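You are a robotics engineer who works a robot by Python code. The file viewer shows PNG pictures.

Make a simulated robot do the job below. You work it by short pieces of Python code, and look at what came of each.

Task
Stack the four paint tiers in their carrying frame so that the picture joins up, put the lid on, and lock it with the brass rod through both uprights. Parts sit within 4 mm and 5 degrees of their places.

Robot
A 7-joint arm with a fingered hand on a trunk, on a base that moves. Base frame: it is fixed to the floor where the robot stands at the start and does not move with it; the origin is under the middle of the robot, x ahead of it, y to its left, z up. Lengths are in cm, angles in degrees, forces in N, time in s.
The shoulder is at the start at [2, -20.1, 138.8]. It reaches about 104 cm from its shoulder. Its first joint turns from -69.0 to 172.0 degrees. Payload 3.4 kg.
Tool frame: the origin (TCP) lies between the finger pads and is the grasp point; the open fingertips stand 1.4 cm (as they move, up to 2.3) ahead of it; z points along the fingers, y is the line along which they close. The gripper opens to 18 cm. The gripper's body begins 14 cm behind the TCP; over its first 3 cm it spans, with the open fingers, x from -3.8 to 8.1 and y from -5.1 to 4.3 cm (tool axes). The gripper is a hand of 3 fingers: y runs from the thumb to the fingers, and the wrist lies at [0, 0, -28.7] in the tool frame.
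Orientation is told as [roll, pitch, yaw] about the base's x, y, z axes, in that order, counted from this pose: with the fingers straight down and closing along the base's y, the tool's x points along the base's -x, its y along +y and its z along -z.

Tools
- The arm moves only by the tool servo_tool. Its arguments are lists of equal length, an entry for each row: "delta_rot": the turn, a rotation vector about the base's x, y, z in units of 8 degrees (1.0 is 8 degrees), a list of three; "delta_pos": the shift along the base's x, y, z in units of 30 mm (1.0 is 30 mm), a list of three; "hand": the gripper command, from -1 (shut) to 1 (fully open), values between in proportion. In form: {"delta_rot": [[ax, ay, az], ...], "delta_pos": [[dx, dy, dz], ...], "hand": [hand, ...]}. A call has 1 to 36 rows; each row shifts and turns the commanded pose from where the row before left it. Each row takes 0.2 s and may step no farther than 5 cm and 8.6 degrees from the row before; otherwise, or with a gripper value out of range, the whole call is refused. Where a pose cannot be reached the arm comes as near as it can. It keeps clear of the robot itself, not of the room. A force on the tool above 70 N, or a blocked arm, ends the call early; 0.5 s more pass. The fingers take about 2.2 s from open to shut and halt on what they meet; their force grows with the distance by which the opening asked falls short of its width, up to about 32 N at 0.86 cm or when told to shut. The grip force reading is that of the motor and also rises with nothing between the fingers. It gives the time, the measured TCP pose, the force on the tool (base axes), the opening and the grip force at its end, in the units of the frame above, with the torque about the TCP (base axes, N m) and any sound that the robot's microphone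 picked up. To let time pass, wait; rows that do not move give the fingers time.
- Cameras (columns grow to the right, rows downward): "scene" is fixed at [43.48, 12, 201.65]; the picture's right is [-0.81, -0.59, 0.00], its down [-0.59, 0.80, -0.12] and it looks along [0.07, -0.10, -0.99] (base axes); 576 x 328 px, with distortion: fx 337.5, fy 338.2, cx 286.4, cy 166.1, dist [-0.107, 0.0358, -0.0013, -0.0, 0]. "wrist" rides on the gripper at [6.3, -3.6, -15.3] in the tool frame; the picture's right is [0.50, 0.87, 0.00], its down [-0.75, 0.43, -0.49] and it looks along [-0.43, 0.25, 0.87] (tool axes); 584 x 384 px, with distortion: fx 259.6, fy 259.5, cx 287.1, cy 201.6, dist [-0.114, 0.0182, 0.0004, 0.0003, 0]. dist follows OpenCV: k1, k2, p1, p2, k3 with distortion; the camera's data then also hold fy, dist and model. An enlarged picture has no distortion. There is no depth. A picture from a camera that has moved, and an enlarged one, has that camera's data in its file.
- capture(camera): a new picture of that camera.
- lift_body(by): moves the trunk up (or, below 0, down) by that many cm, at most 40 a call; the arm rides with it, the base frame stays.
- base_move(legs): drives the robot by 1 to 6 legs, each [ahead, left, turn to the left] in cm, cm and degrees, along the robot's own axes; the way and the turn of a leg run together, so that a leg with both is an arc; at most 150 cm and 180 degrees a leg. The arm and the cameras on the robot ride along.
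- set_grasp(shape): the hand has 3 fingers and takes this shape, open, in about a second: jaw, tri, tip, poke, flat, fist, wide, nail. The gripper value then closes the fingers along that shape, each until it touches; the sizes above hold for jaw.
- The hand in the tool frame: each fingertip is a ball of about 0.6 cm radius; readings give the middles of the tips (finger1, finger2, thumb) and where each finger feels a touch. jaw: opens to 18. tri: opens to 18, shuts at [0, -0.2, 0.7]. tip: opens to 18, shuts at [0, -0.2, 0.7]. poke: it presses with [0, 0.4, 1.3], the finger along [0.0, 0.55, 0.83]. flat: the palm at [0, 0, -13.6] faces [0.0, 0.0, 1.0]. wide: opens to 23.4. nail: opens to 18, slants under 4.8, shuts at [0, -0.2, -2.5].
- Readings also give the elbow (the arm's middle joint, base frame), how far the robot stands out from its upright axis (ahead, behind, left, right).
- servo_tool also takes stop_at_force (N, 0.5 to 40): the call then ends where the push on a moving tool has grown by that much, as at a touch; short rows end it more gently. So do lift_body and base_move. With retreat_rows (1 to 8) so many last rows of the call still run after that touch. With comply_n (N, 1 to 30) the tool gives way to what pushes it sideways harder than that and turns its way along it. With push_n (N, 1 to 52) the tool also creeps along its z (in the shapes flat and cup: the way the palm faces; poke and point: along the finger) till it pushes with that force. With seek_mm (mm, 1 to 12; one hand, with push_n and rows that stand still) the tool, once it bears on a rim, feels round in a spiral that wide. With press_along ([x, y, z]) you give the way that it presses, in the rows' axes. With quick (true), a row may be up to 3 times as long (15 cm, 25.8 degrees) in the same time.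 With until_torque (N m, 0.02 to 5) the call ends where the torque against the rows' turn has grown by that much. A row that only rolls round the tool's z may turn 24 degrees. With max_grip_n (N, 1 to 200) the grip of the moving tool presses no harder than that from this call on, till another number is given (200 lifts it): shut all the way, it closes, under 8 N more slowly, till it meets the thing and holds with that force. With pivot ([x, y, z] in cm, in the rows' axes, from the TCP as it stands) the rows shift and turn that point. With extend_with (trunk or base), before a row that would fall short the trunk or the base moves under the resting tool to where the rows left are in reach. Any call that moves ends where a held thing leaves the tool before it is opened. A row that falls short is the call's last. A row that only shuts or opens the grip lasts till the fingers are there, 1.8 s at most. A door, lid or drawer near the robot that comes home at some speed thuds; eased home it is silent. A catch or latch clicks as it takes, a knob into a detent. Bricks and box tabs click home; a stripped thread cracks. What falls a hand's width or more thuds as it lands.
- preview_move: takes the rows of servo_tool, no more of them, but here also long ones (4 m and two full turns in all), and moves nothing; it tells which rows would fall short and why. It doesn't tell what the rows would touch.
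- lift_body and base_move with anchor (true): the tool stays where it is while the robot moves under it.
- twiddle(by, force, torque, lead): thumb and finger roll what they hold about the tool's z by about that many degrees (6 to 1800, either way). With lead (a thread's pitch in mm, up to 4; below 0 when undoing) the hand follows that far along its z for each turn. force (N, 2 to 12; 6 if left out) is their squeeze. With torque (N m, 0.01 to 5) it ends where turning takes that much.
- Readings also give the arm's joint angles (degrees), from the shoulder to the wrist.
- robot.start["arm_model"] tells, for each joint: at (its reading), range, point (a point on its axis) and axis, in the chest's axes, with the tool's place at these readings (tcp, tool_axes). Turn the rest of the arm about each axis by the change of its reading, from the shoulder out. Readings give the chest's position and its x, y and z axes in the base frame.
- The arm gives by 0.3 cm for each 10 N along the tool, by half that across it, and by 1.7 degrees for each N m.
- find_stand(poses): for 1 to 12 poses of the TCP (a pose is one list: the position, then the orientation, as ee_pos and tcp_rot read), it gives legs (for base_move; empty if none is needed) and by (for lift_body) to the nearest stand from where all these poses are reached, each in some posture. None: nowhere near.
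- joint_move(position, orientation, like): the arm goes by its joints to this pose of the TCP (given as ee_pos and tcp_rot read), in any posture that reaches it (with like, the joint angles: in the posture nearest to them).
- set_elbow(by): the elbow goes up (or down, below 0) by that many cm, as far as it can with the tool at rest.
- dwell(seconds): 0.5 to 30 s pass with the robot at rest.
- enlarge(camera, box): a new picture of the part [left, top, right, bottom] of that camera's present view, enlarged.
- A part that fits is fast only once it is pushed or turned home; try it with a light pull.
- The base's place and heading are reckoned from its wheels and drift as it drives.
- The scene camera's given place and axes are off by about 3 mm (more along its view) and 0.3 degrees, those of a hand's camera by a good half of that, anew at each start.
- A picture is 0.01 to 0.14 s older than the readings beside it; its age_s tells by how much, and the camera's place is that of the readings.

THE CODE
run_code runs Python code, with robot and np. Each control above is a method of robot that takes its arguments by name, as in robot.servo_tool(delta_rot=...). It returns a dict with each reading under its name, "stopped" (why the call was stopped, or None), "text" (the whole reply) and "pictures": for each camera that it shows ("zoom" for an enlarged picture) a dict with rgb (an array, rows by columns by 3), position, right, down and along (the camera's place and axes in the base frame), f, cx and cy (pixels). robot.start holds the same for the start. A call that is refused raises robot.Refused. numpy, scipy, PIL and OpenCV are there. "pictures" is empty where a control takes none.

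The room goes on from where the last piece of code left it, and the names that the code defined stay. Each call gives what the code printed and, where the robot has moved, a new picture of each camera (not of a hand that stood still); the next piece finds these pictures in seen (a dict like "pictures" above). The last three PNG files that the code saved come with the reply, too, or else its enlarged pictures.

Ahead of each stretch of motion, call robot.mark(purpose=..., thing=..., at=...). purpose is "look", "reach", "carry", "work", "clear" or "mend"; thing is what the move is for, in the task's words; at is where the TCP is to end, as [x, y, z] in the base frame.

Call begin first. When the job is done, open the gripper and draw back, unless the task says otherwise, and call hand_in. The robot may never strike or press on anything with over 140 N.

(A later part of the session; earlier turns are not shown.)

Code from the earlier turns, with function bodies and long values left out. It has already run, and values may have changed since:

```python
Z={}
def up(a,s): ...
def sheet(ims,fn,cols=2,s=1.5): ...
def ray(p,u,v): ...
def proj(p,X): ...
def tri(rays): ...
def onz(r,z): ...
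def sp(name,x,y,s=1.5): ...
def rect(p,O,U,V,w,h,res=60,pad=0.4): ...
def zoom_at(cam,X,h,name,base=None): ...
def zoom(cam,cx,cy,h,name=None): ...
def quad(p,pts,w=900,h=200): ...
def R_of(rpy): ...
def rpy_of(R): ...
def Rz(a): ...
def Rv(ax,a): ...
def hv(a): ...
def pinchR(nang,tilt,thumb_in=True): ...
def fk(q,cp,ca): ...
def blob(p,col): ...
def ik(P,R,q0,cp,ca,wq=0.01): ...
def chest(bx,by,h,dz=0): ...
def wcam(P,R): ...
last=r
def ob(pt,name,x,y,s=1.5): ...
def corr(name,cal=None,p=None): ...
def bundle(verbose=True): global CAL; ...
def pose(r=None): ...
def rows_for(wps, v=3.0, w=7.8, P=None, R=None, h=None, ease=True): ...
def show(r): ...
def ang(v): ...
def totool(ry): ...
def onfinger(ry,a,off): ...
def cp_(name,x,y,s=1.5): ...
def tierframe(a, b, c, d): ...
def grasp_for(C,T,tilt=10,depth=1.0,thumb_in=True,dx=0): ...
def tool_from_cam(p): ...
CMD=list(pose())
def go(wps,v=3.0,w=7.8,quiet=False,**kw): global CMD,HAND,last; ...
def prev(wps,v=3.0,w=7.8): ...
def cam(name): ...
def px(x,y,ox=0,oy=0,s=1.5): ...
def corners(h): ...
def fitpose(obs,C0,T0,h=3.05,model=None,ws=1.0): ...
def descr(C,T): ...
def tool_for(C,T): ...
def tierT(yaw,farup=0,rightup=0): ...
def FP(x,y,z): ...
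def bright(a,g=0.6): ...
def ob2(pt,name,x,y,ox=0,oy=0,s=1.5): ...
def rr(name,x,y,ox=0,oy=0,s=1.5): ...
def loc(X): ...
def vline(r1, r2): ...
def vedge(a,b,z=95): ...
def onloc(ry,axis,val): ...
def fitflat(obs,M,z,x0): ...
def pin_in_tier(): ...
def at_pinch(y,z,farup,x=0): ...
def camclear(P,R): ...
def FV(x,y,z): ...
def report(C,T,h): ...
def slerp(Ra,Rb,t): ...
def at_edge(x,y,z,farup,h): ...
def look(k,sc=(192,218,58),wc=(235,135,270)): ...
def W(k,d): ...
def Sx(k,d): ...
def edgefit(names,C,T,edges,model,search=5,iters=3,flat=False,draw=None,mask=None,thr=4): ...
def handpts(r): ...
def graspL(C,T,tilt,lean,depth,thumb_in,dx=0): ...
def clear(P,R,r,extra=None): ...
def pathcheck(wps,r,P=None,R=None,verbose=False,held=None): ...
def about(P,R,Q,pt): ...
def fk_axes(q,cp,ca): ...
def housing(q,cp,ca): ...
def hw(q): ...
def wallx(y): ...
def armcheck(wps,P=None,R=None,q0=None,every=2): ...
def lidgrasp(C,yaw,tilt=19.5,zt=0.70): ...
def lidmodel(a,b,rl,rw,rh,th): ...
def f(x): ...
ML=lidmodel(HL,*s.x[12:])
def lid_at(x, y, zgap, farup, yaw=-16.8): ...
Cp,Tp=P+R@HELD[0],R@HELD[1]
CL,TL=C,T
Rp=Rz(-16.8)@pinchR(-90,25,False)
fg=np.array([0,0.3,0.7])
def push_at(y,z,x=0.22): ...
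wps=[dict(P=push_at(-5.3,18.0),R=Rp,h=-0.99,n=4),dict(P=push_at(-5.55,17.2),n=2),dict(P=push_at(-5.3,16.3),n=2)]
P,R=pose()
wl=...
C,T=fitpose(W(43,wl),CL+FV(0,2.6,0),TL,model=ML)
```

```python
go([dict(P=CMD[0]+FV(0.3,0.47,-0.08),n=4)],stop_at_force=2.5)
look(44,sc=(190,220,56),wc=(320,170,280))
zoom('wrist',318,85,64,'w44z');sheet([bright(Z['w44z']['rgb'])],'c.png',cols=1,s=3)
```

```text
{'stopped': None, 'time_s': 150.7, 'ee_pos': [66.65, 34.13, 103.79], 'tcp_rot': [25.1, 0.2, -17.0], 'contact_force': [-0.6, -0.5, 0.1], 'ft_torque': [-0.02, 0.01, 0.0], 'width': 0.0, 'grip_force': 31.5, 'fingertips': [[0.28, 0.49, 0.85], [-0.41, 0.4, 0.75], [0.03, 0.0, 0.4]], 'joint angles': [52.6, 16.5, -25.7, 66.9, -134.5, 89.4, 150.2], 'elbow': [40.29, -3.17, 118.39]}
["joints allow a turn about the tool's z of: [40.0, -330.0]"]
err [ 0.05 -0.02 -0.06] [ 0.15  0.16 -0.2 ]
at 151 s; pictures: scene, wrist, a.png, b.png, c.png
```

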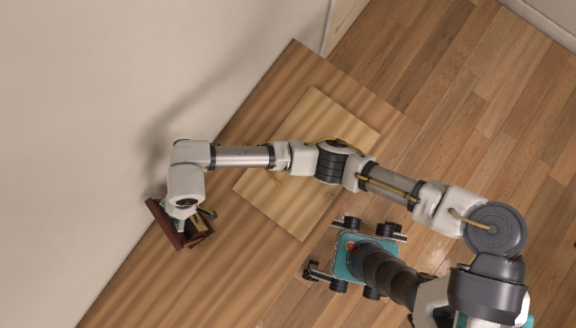

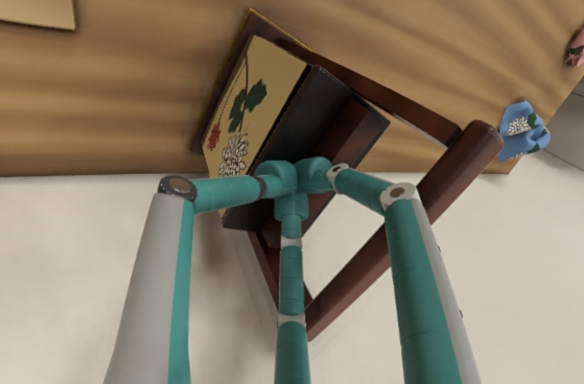

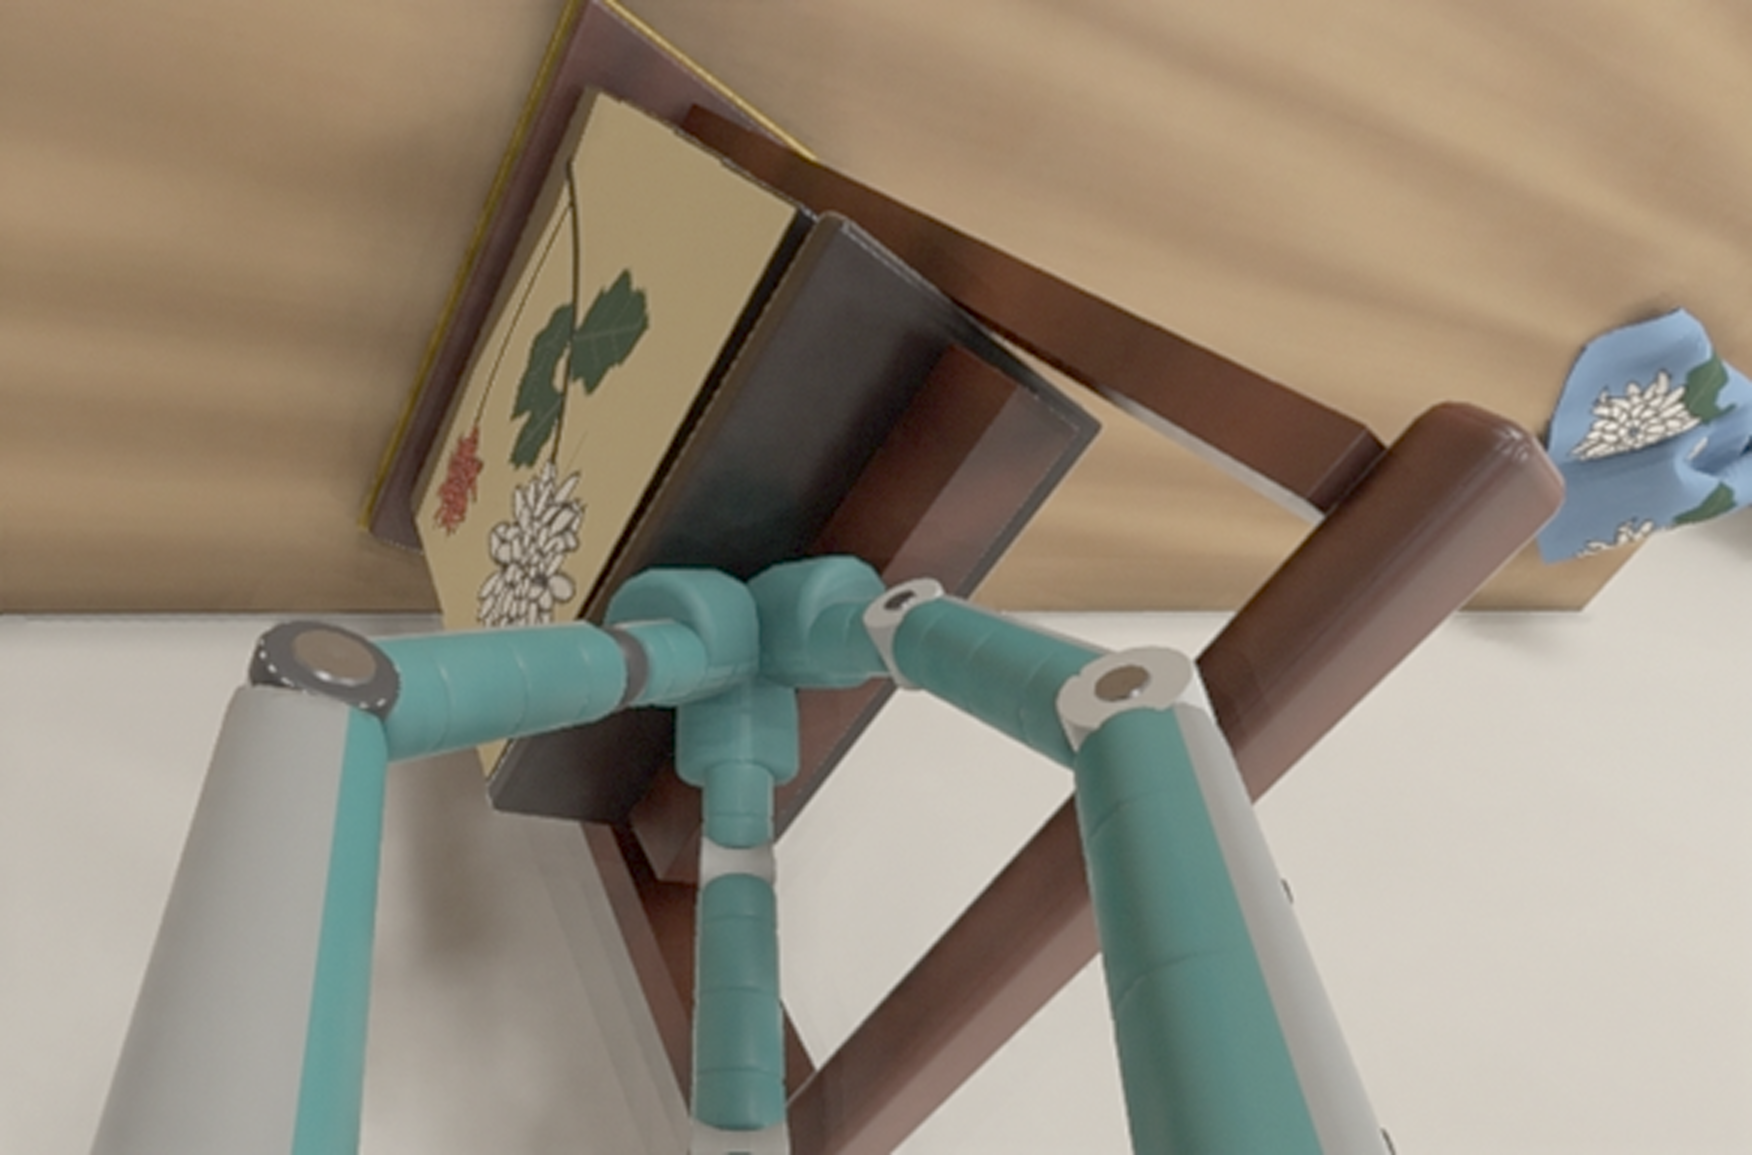

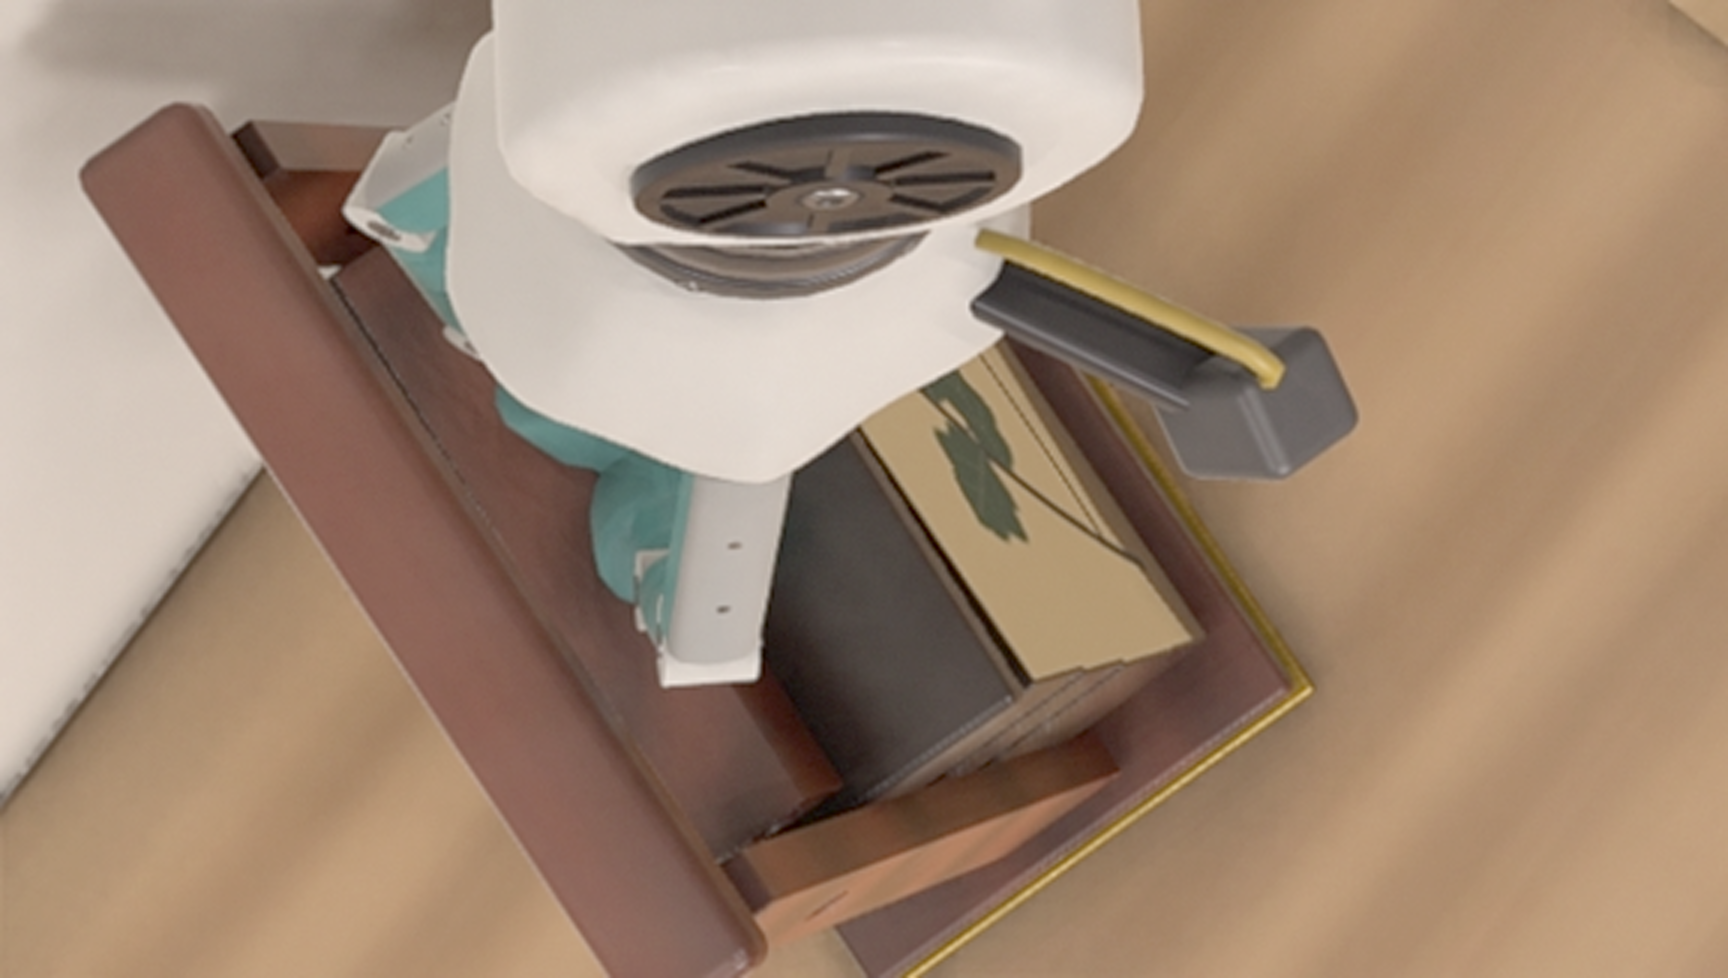

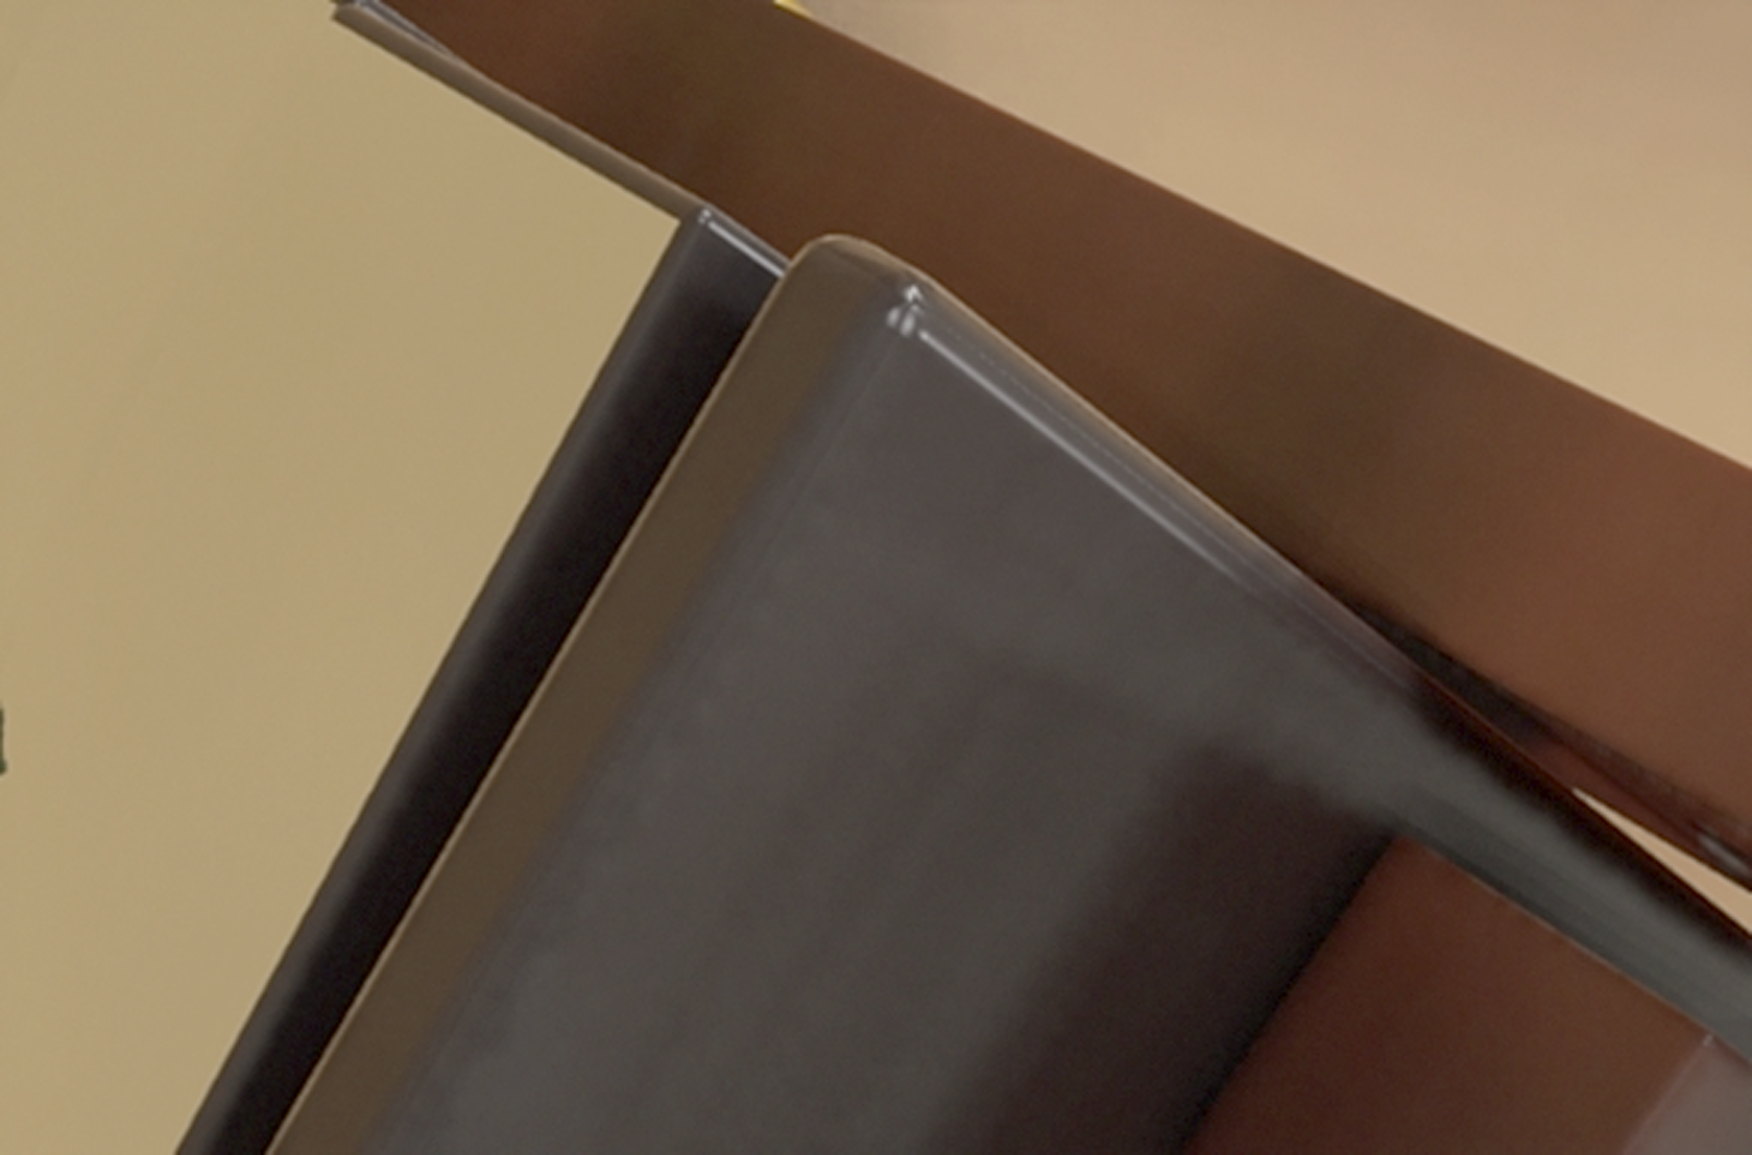

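```python
wl={'l1':(840,215),'l2':(1103,425),'l0':(494,809),'k1':(1021,385),'k2':(1080,426),'k0':(659,880),'kb1':(952,340),'kb0':(628,822),'lb0':(486,789),'lb1':(822,210)}
C2,T2=fitpose(W(44,wl),C,T,model=ML);print(descr(C2,T2),loc(C2))
for k in('l0','l1','l2','l3','k0','k1'): print(k,loc(C2+T2@ML[k]))
print('yellow near-left',onloc(rr('w44',796,208,s=3),2,13.5),'near-right',onloc(rr('w44',486,779,s=3),2,13.5))
for dx in(0,1,1.5,2,3): print(dx,clear(CMD[0]+FV(dx,0.3,0),CMD[1],0.6))
zoom('wrist',235,225,64,'w44y');sheet([bright(Z['w44y']['rgb'])],'c.png',cols=1,s=3)
```

```text
fit rms 0.063 max 0.138
C [ 67.09  36.67 101.95] yaw -18.5  far-up -2.3  right-up 0.7 [ 0.26 -0.14 14.5 ]
l0 [ 6.6  -4.48 14.74]
l1 [-6.31 -4.14 14.59]
l2 [-6.09  4.19 14.25]
l3 [ 6.82  3.85 14.41]
k0 [ 6.19 -1.19 16.59]
k1 [-5.78 -0.88 16.44]
yellow near-left [-6.08 -4.38 13.5 ] near-right [ 6.72 -4.34 13.5 ]
0 {'bar': 0.82, 'upN': 2.54, 'upF': 1.84, 'wall': 6.17}
1 {'bar': 0.82, 'upN': 3.4, 'upF': 1.08, 'wall': 5.22}
1.5 {'bar': 0.82, 'upN': 3.83, 'upF': 0.75, 'wall': 4.74}
2 {'bar': 0.82, 'upN': 4.26, 'upF': 0.46, 'wall': 4.27}
3 {'bar': 0.82, 'upN': 5.17, 'upF': -0.11, 'wall': 3.31}
at 151 s; pictures: c.png
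```

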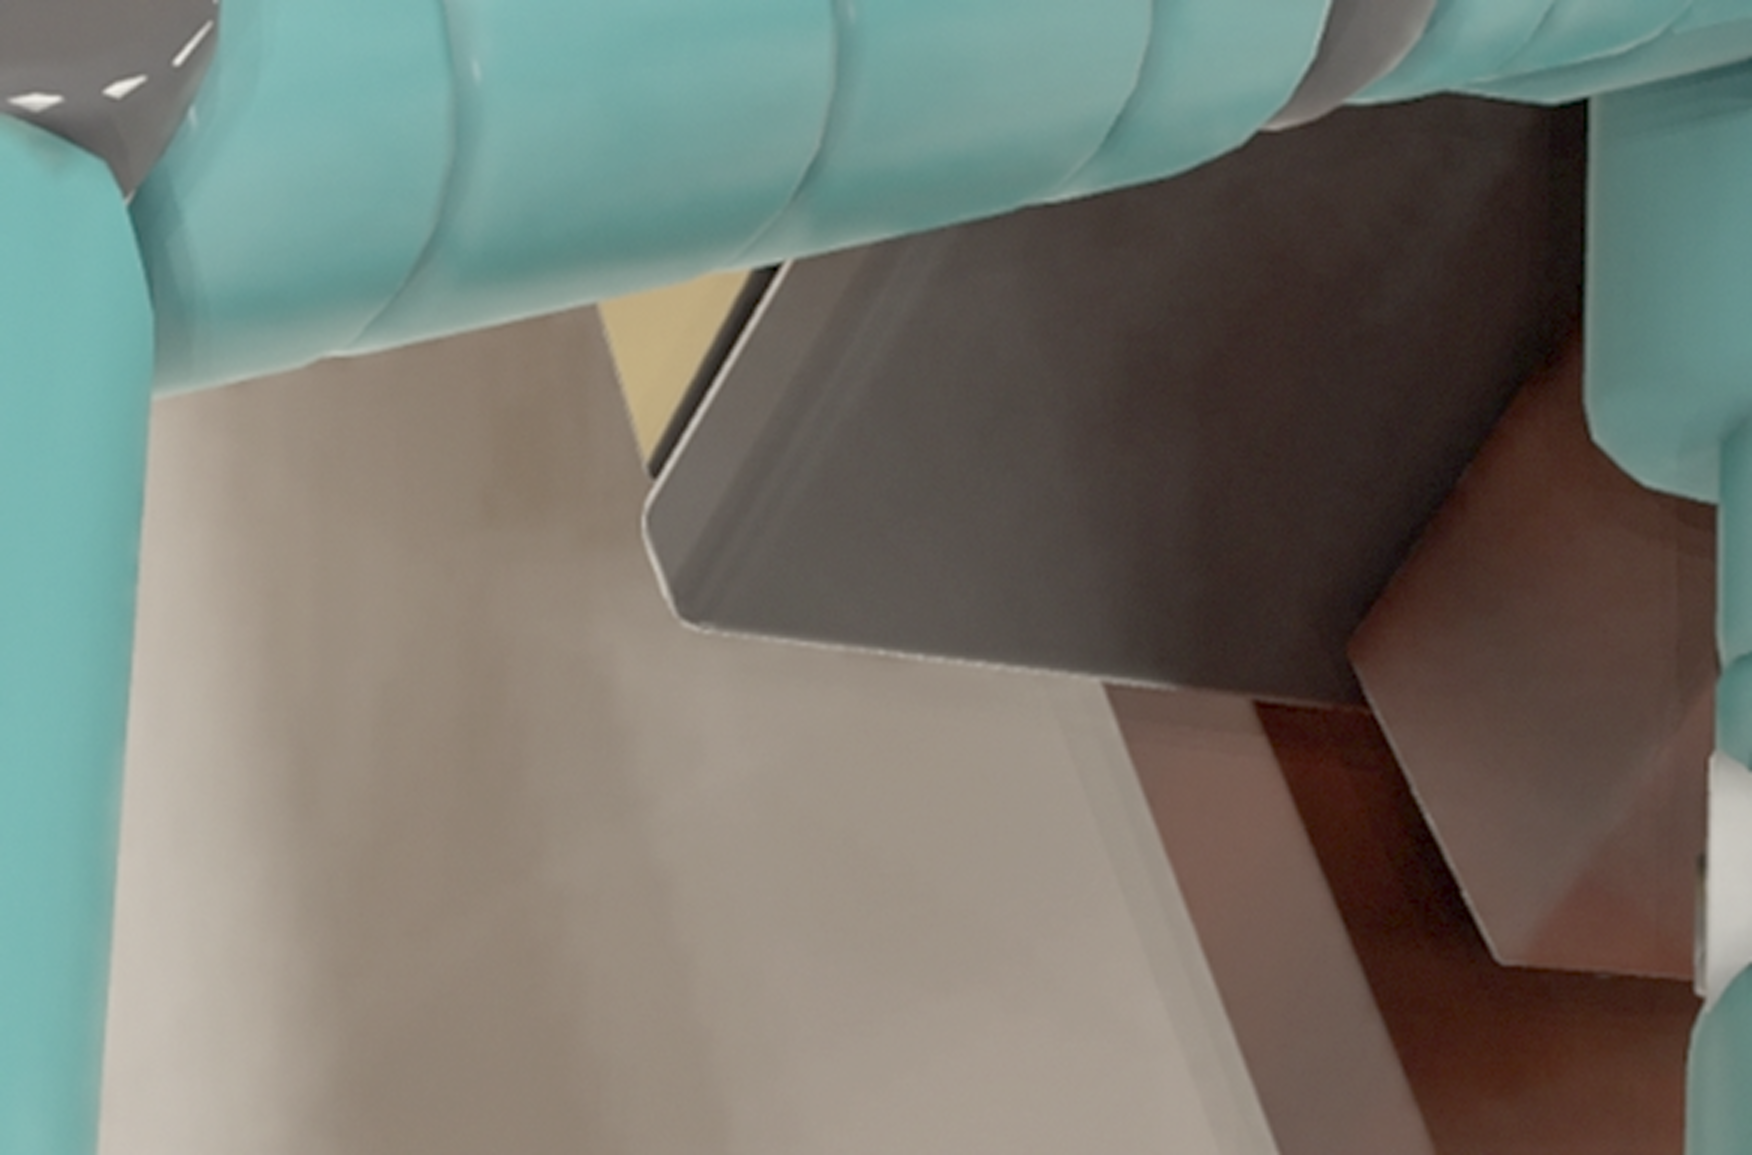

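```python
go([dict(P=CMD[0]+FV(0.2,0.18,0),n=3)],stop_at_force=2.5)
look(45,sc=(190,220,56),wc=(320,170,280))
zoom('wrist',318,85,64,'w45z');sheet([bright(Z['w45z']['rgb'])],'c.png',cols=1,s=3)
```

```text
{'stopped': None, 'time_s': 151.5, 'ee_pos': [66.94, 34.19, 103.77], 'tcp_rot': [25.1, 0.2, -17.0], 'contact_force': [-0.9, -1.7, -0.8], 'ft_torque': [0.01, 0.02, 0.02], 'width': 0.0, 'grip_force': 32.0, 'fingertips': [[0.28, 0.49, 0.85], [-0.41, 0.4, 0.75], [0.03, 0.0, 0.4]], 'joint angles': [52.8, 16.4, -25.7, 66.3, -134.6, 89.2, 150.0], 'elbow': [40.45, -2.76, 118.47]}
["joints allow a turn about the tool's z of: [40.0, -330.0]"]
err [ 0.09 -0.07 -0.08] [ 0.15  0.16 -0.2 ]
at 151 s; pictures: scene, wrist, a.png, b.png, c.png
```

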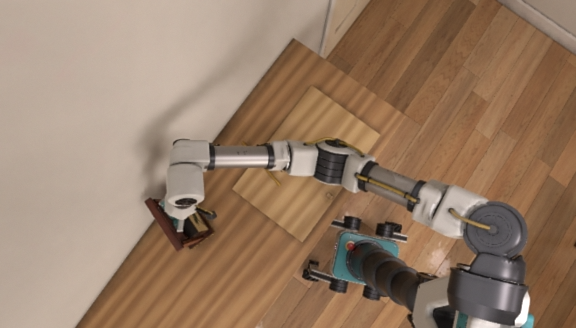

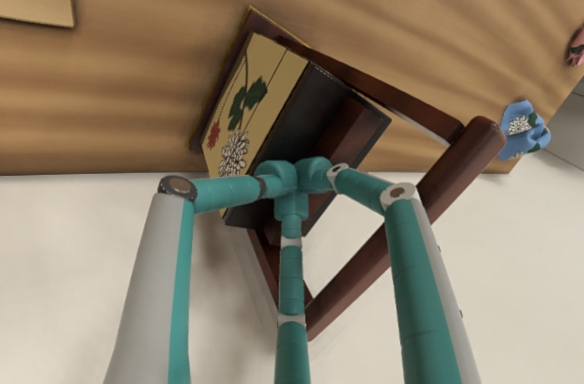

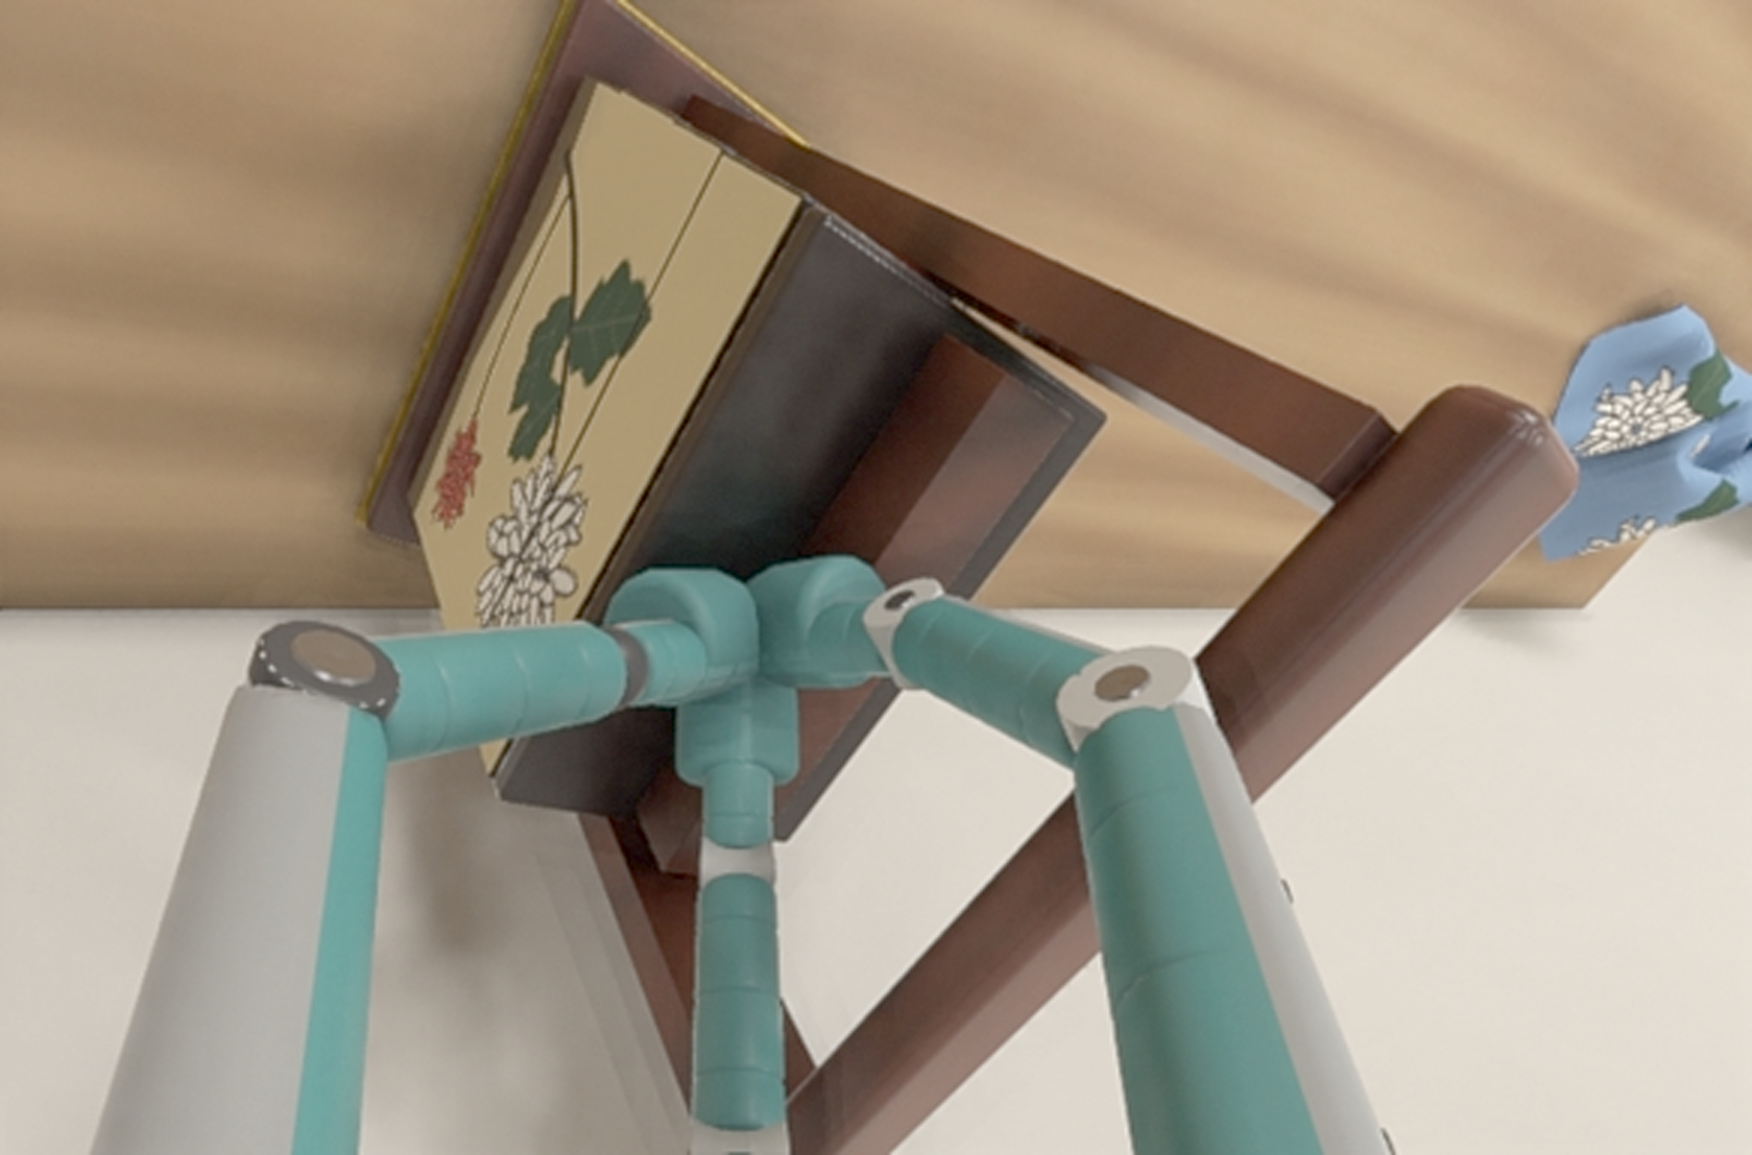

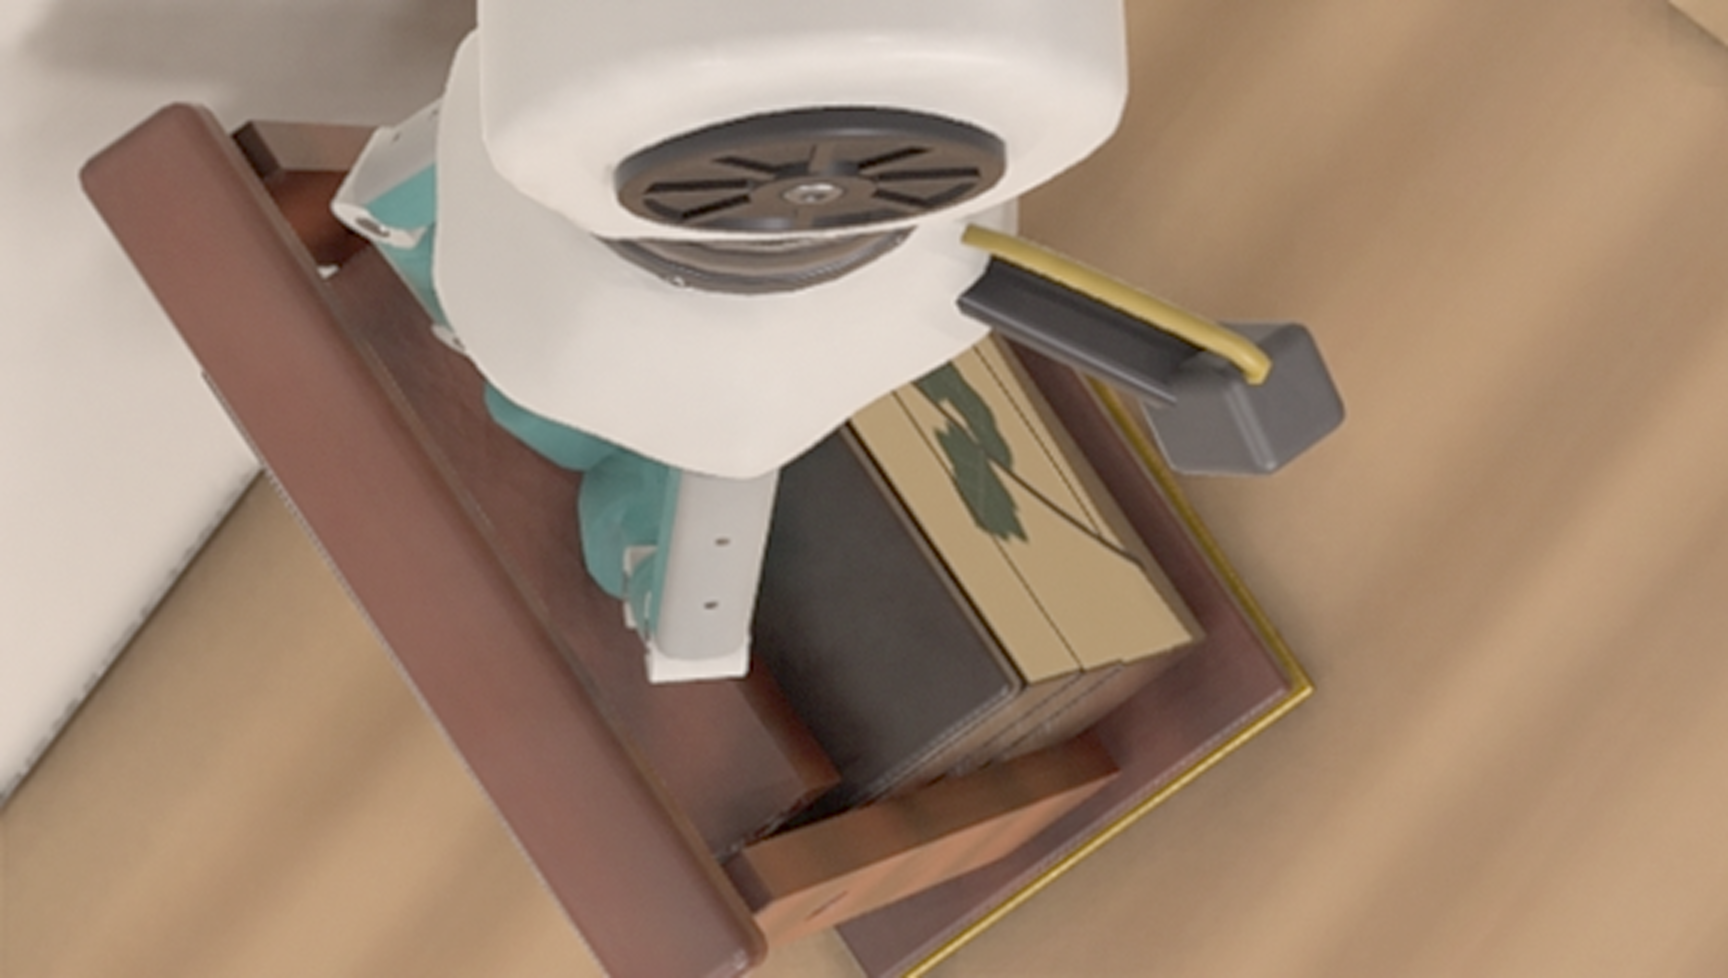

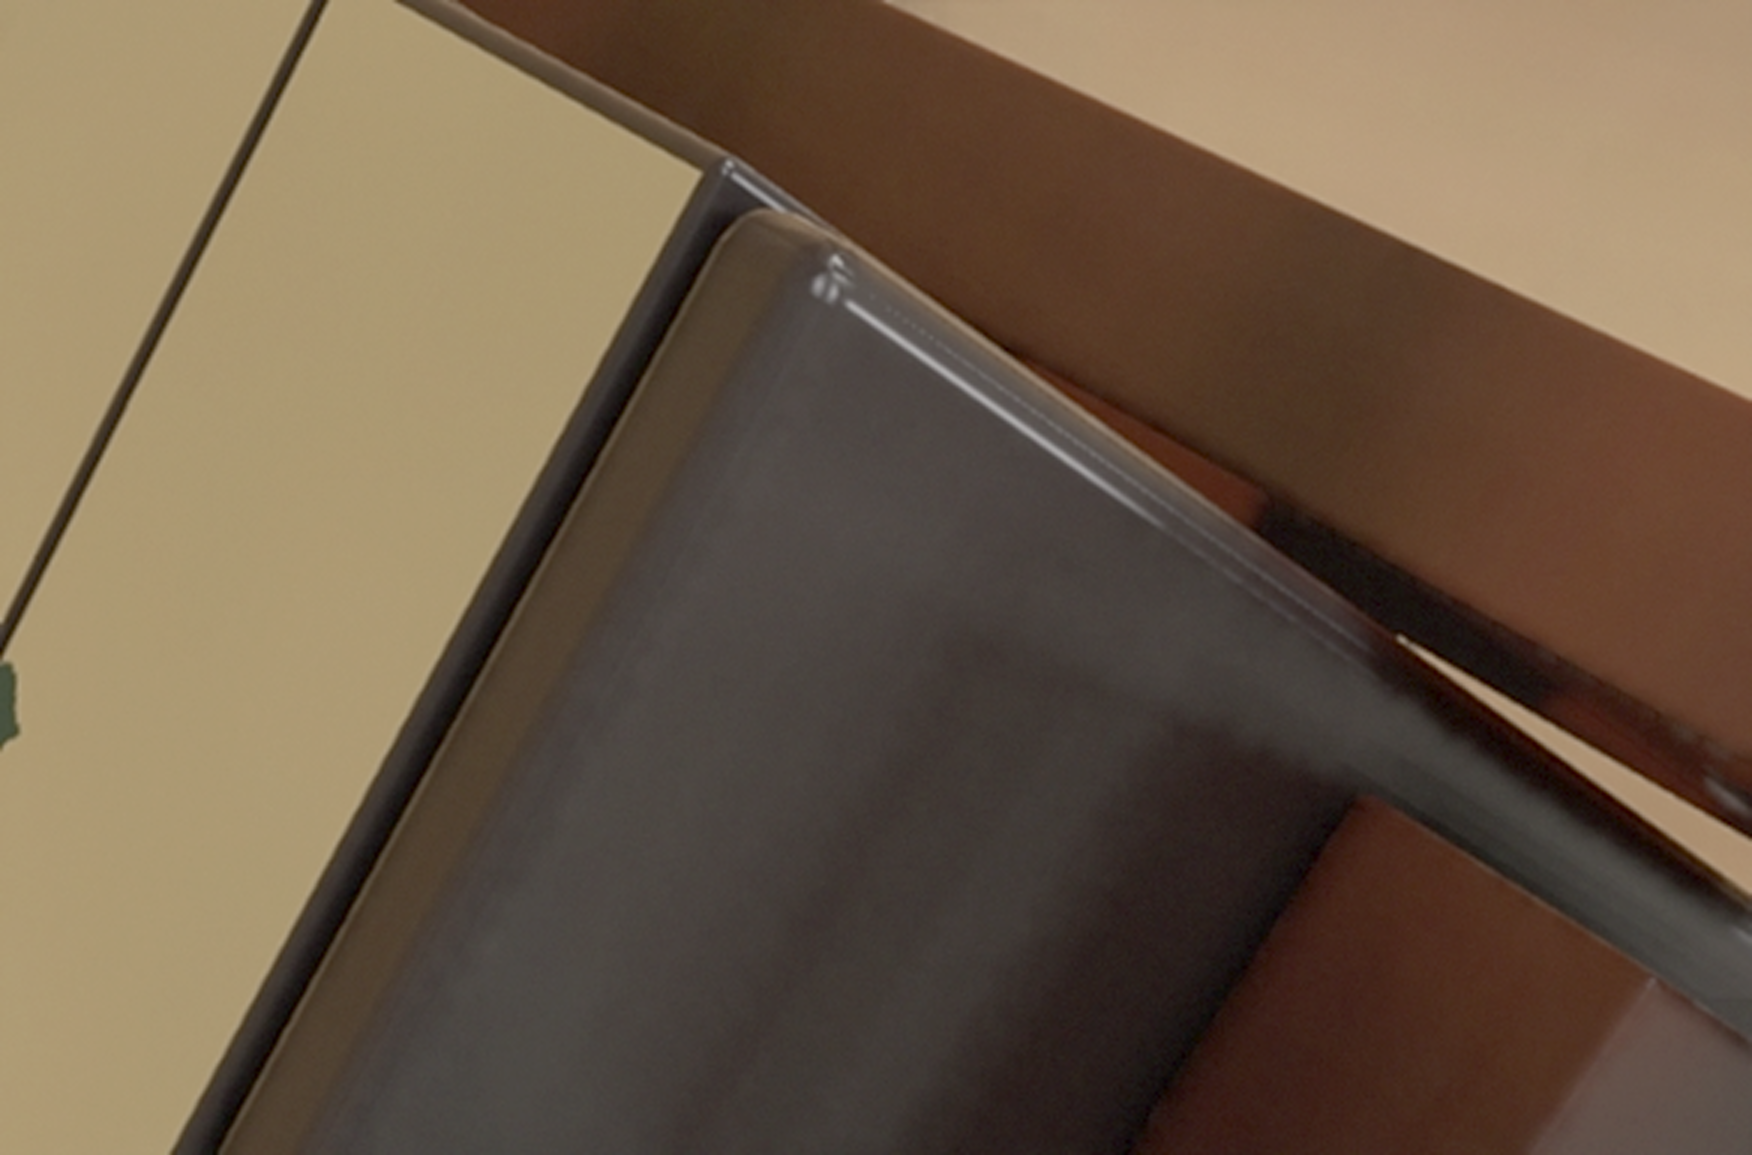

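```python
P0=CMD[0].copy()
robot.mark(purpose='clear',thing='lid',at=[float(x) for x in P0+FV(-2.5,-5,1.5)])
go([dict(P=P0+FV(0,-0.8,0.1),n=1),dict(P=P0+FV(-2.5,-5,1.5),h=-0.7,n=3)])
look(46,sc=(185,220,56),wc=(340,200,280))
```

```text
{'stopped': None, 'time_s': 152.8, 'ee_pos': [62.95, 30.15, 105.36], 'tcp_rot': [25.2, 0.1, -16.9], 'contact_force': [-0.1, -0.6, -0.3], 'ft_torque': [0.01, -0.02, 0.02], 'width': 2.63, 'grip_force': 0.1, 'fingertips': [[1.65, 1.02, 0.78], [-1.7, 0.91, 0.72], [0.0, -2.01, 0.72]], 'joint angles': [47.6, 22.2, -24.6, 80.6, -131.3, 94.4, 155.2], 'elbow': [39.57, -7.5, 116.73]}
["joints allow a turn about the tool's z of: [40.0, -330.0]"]
err [-0.04 -0.06  0.01] [ 0.22  0.04 -0.1 ]
at 153 s; pictures: scene, wrist, a.png, b.png
```

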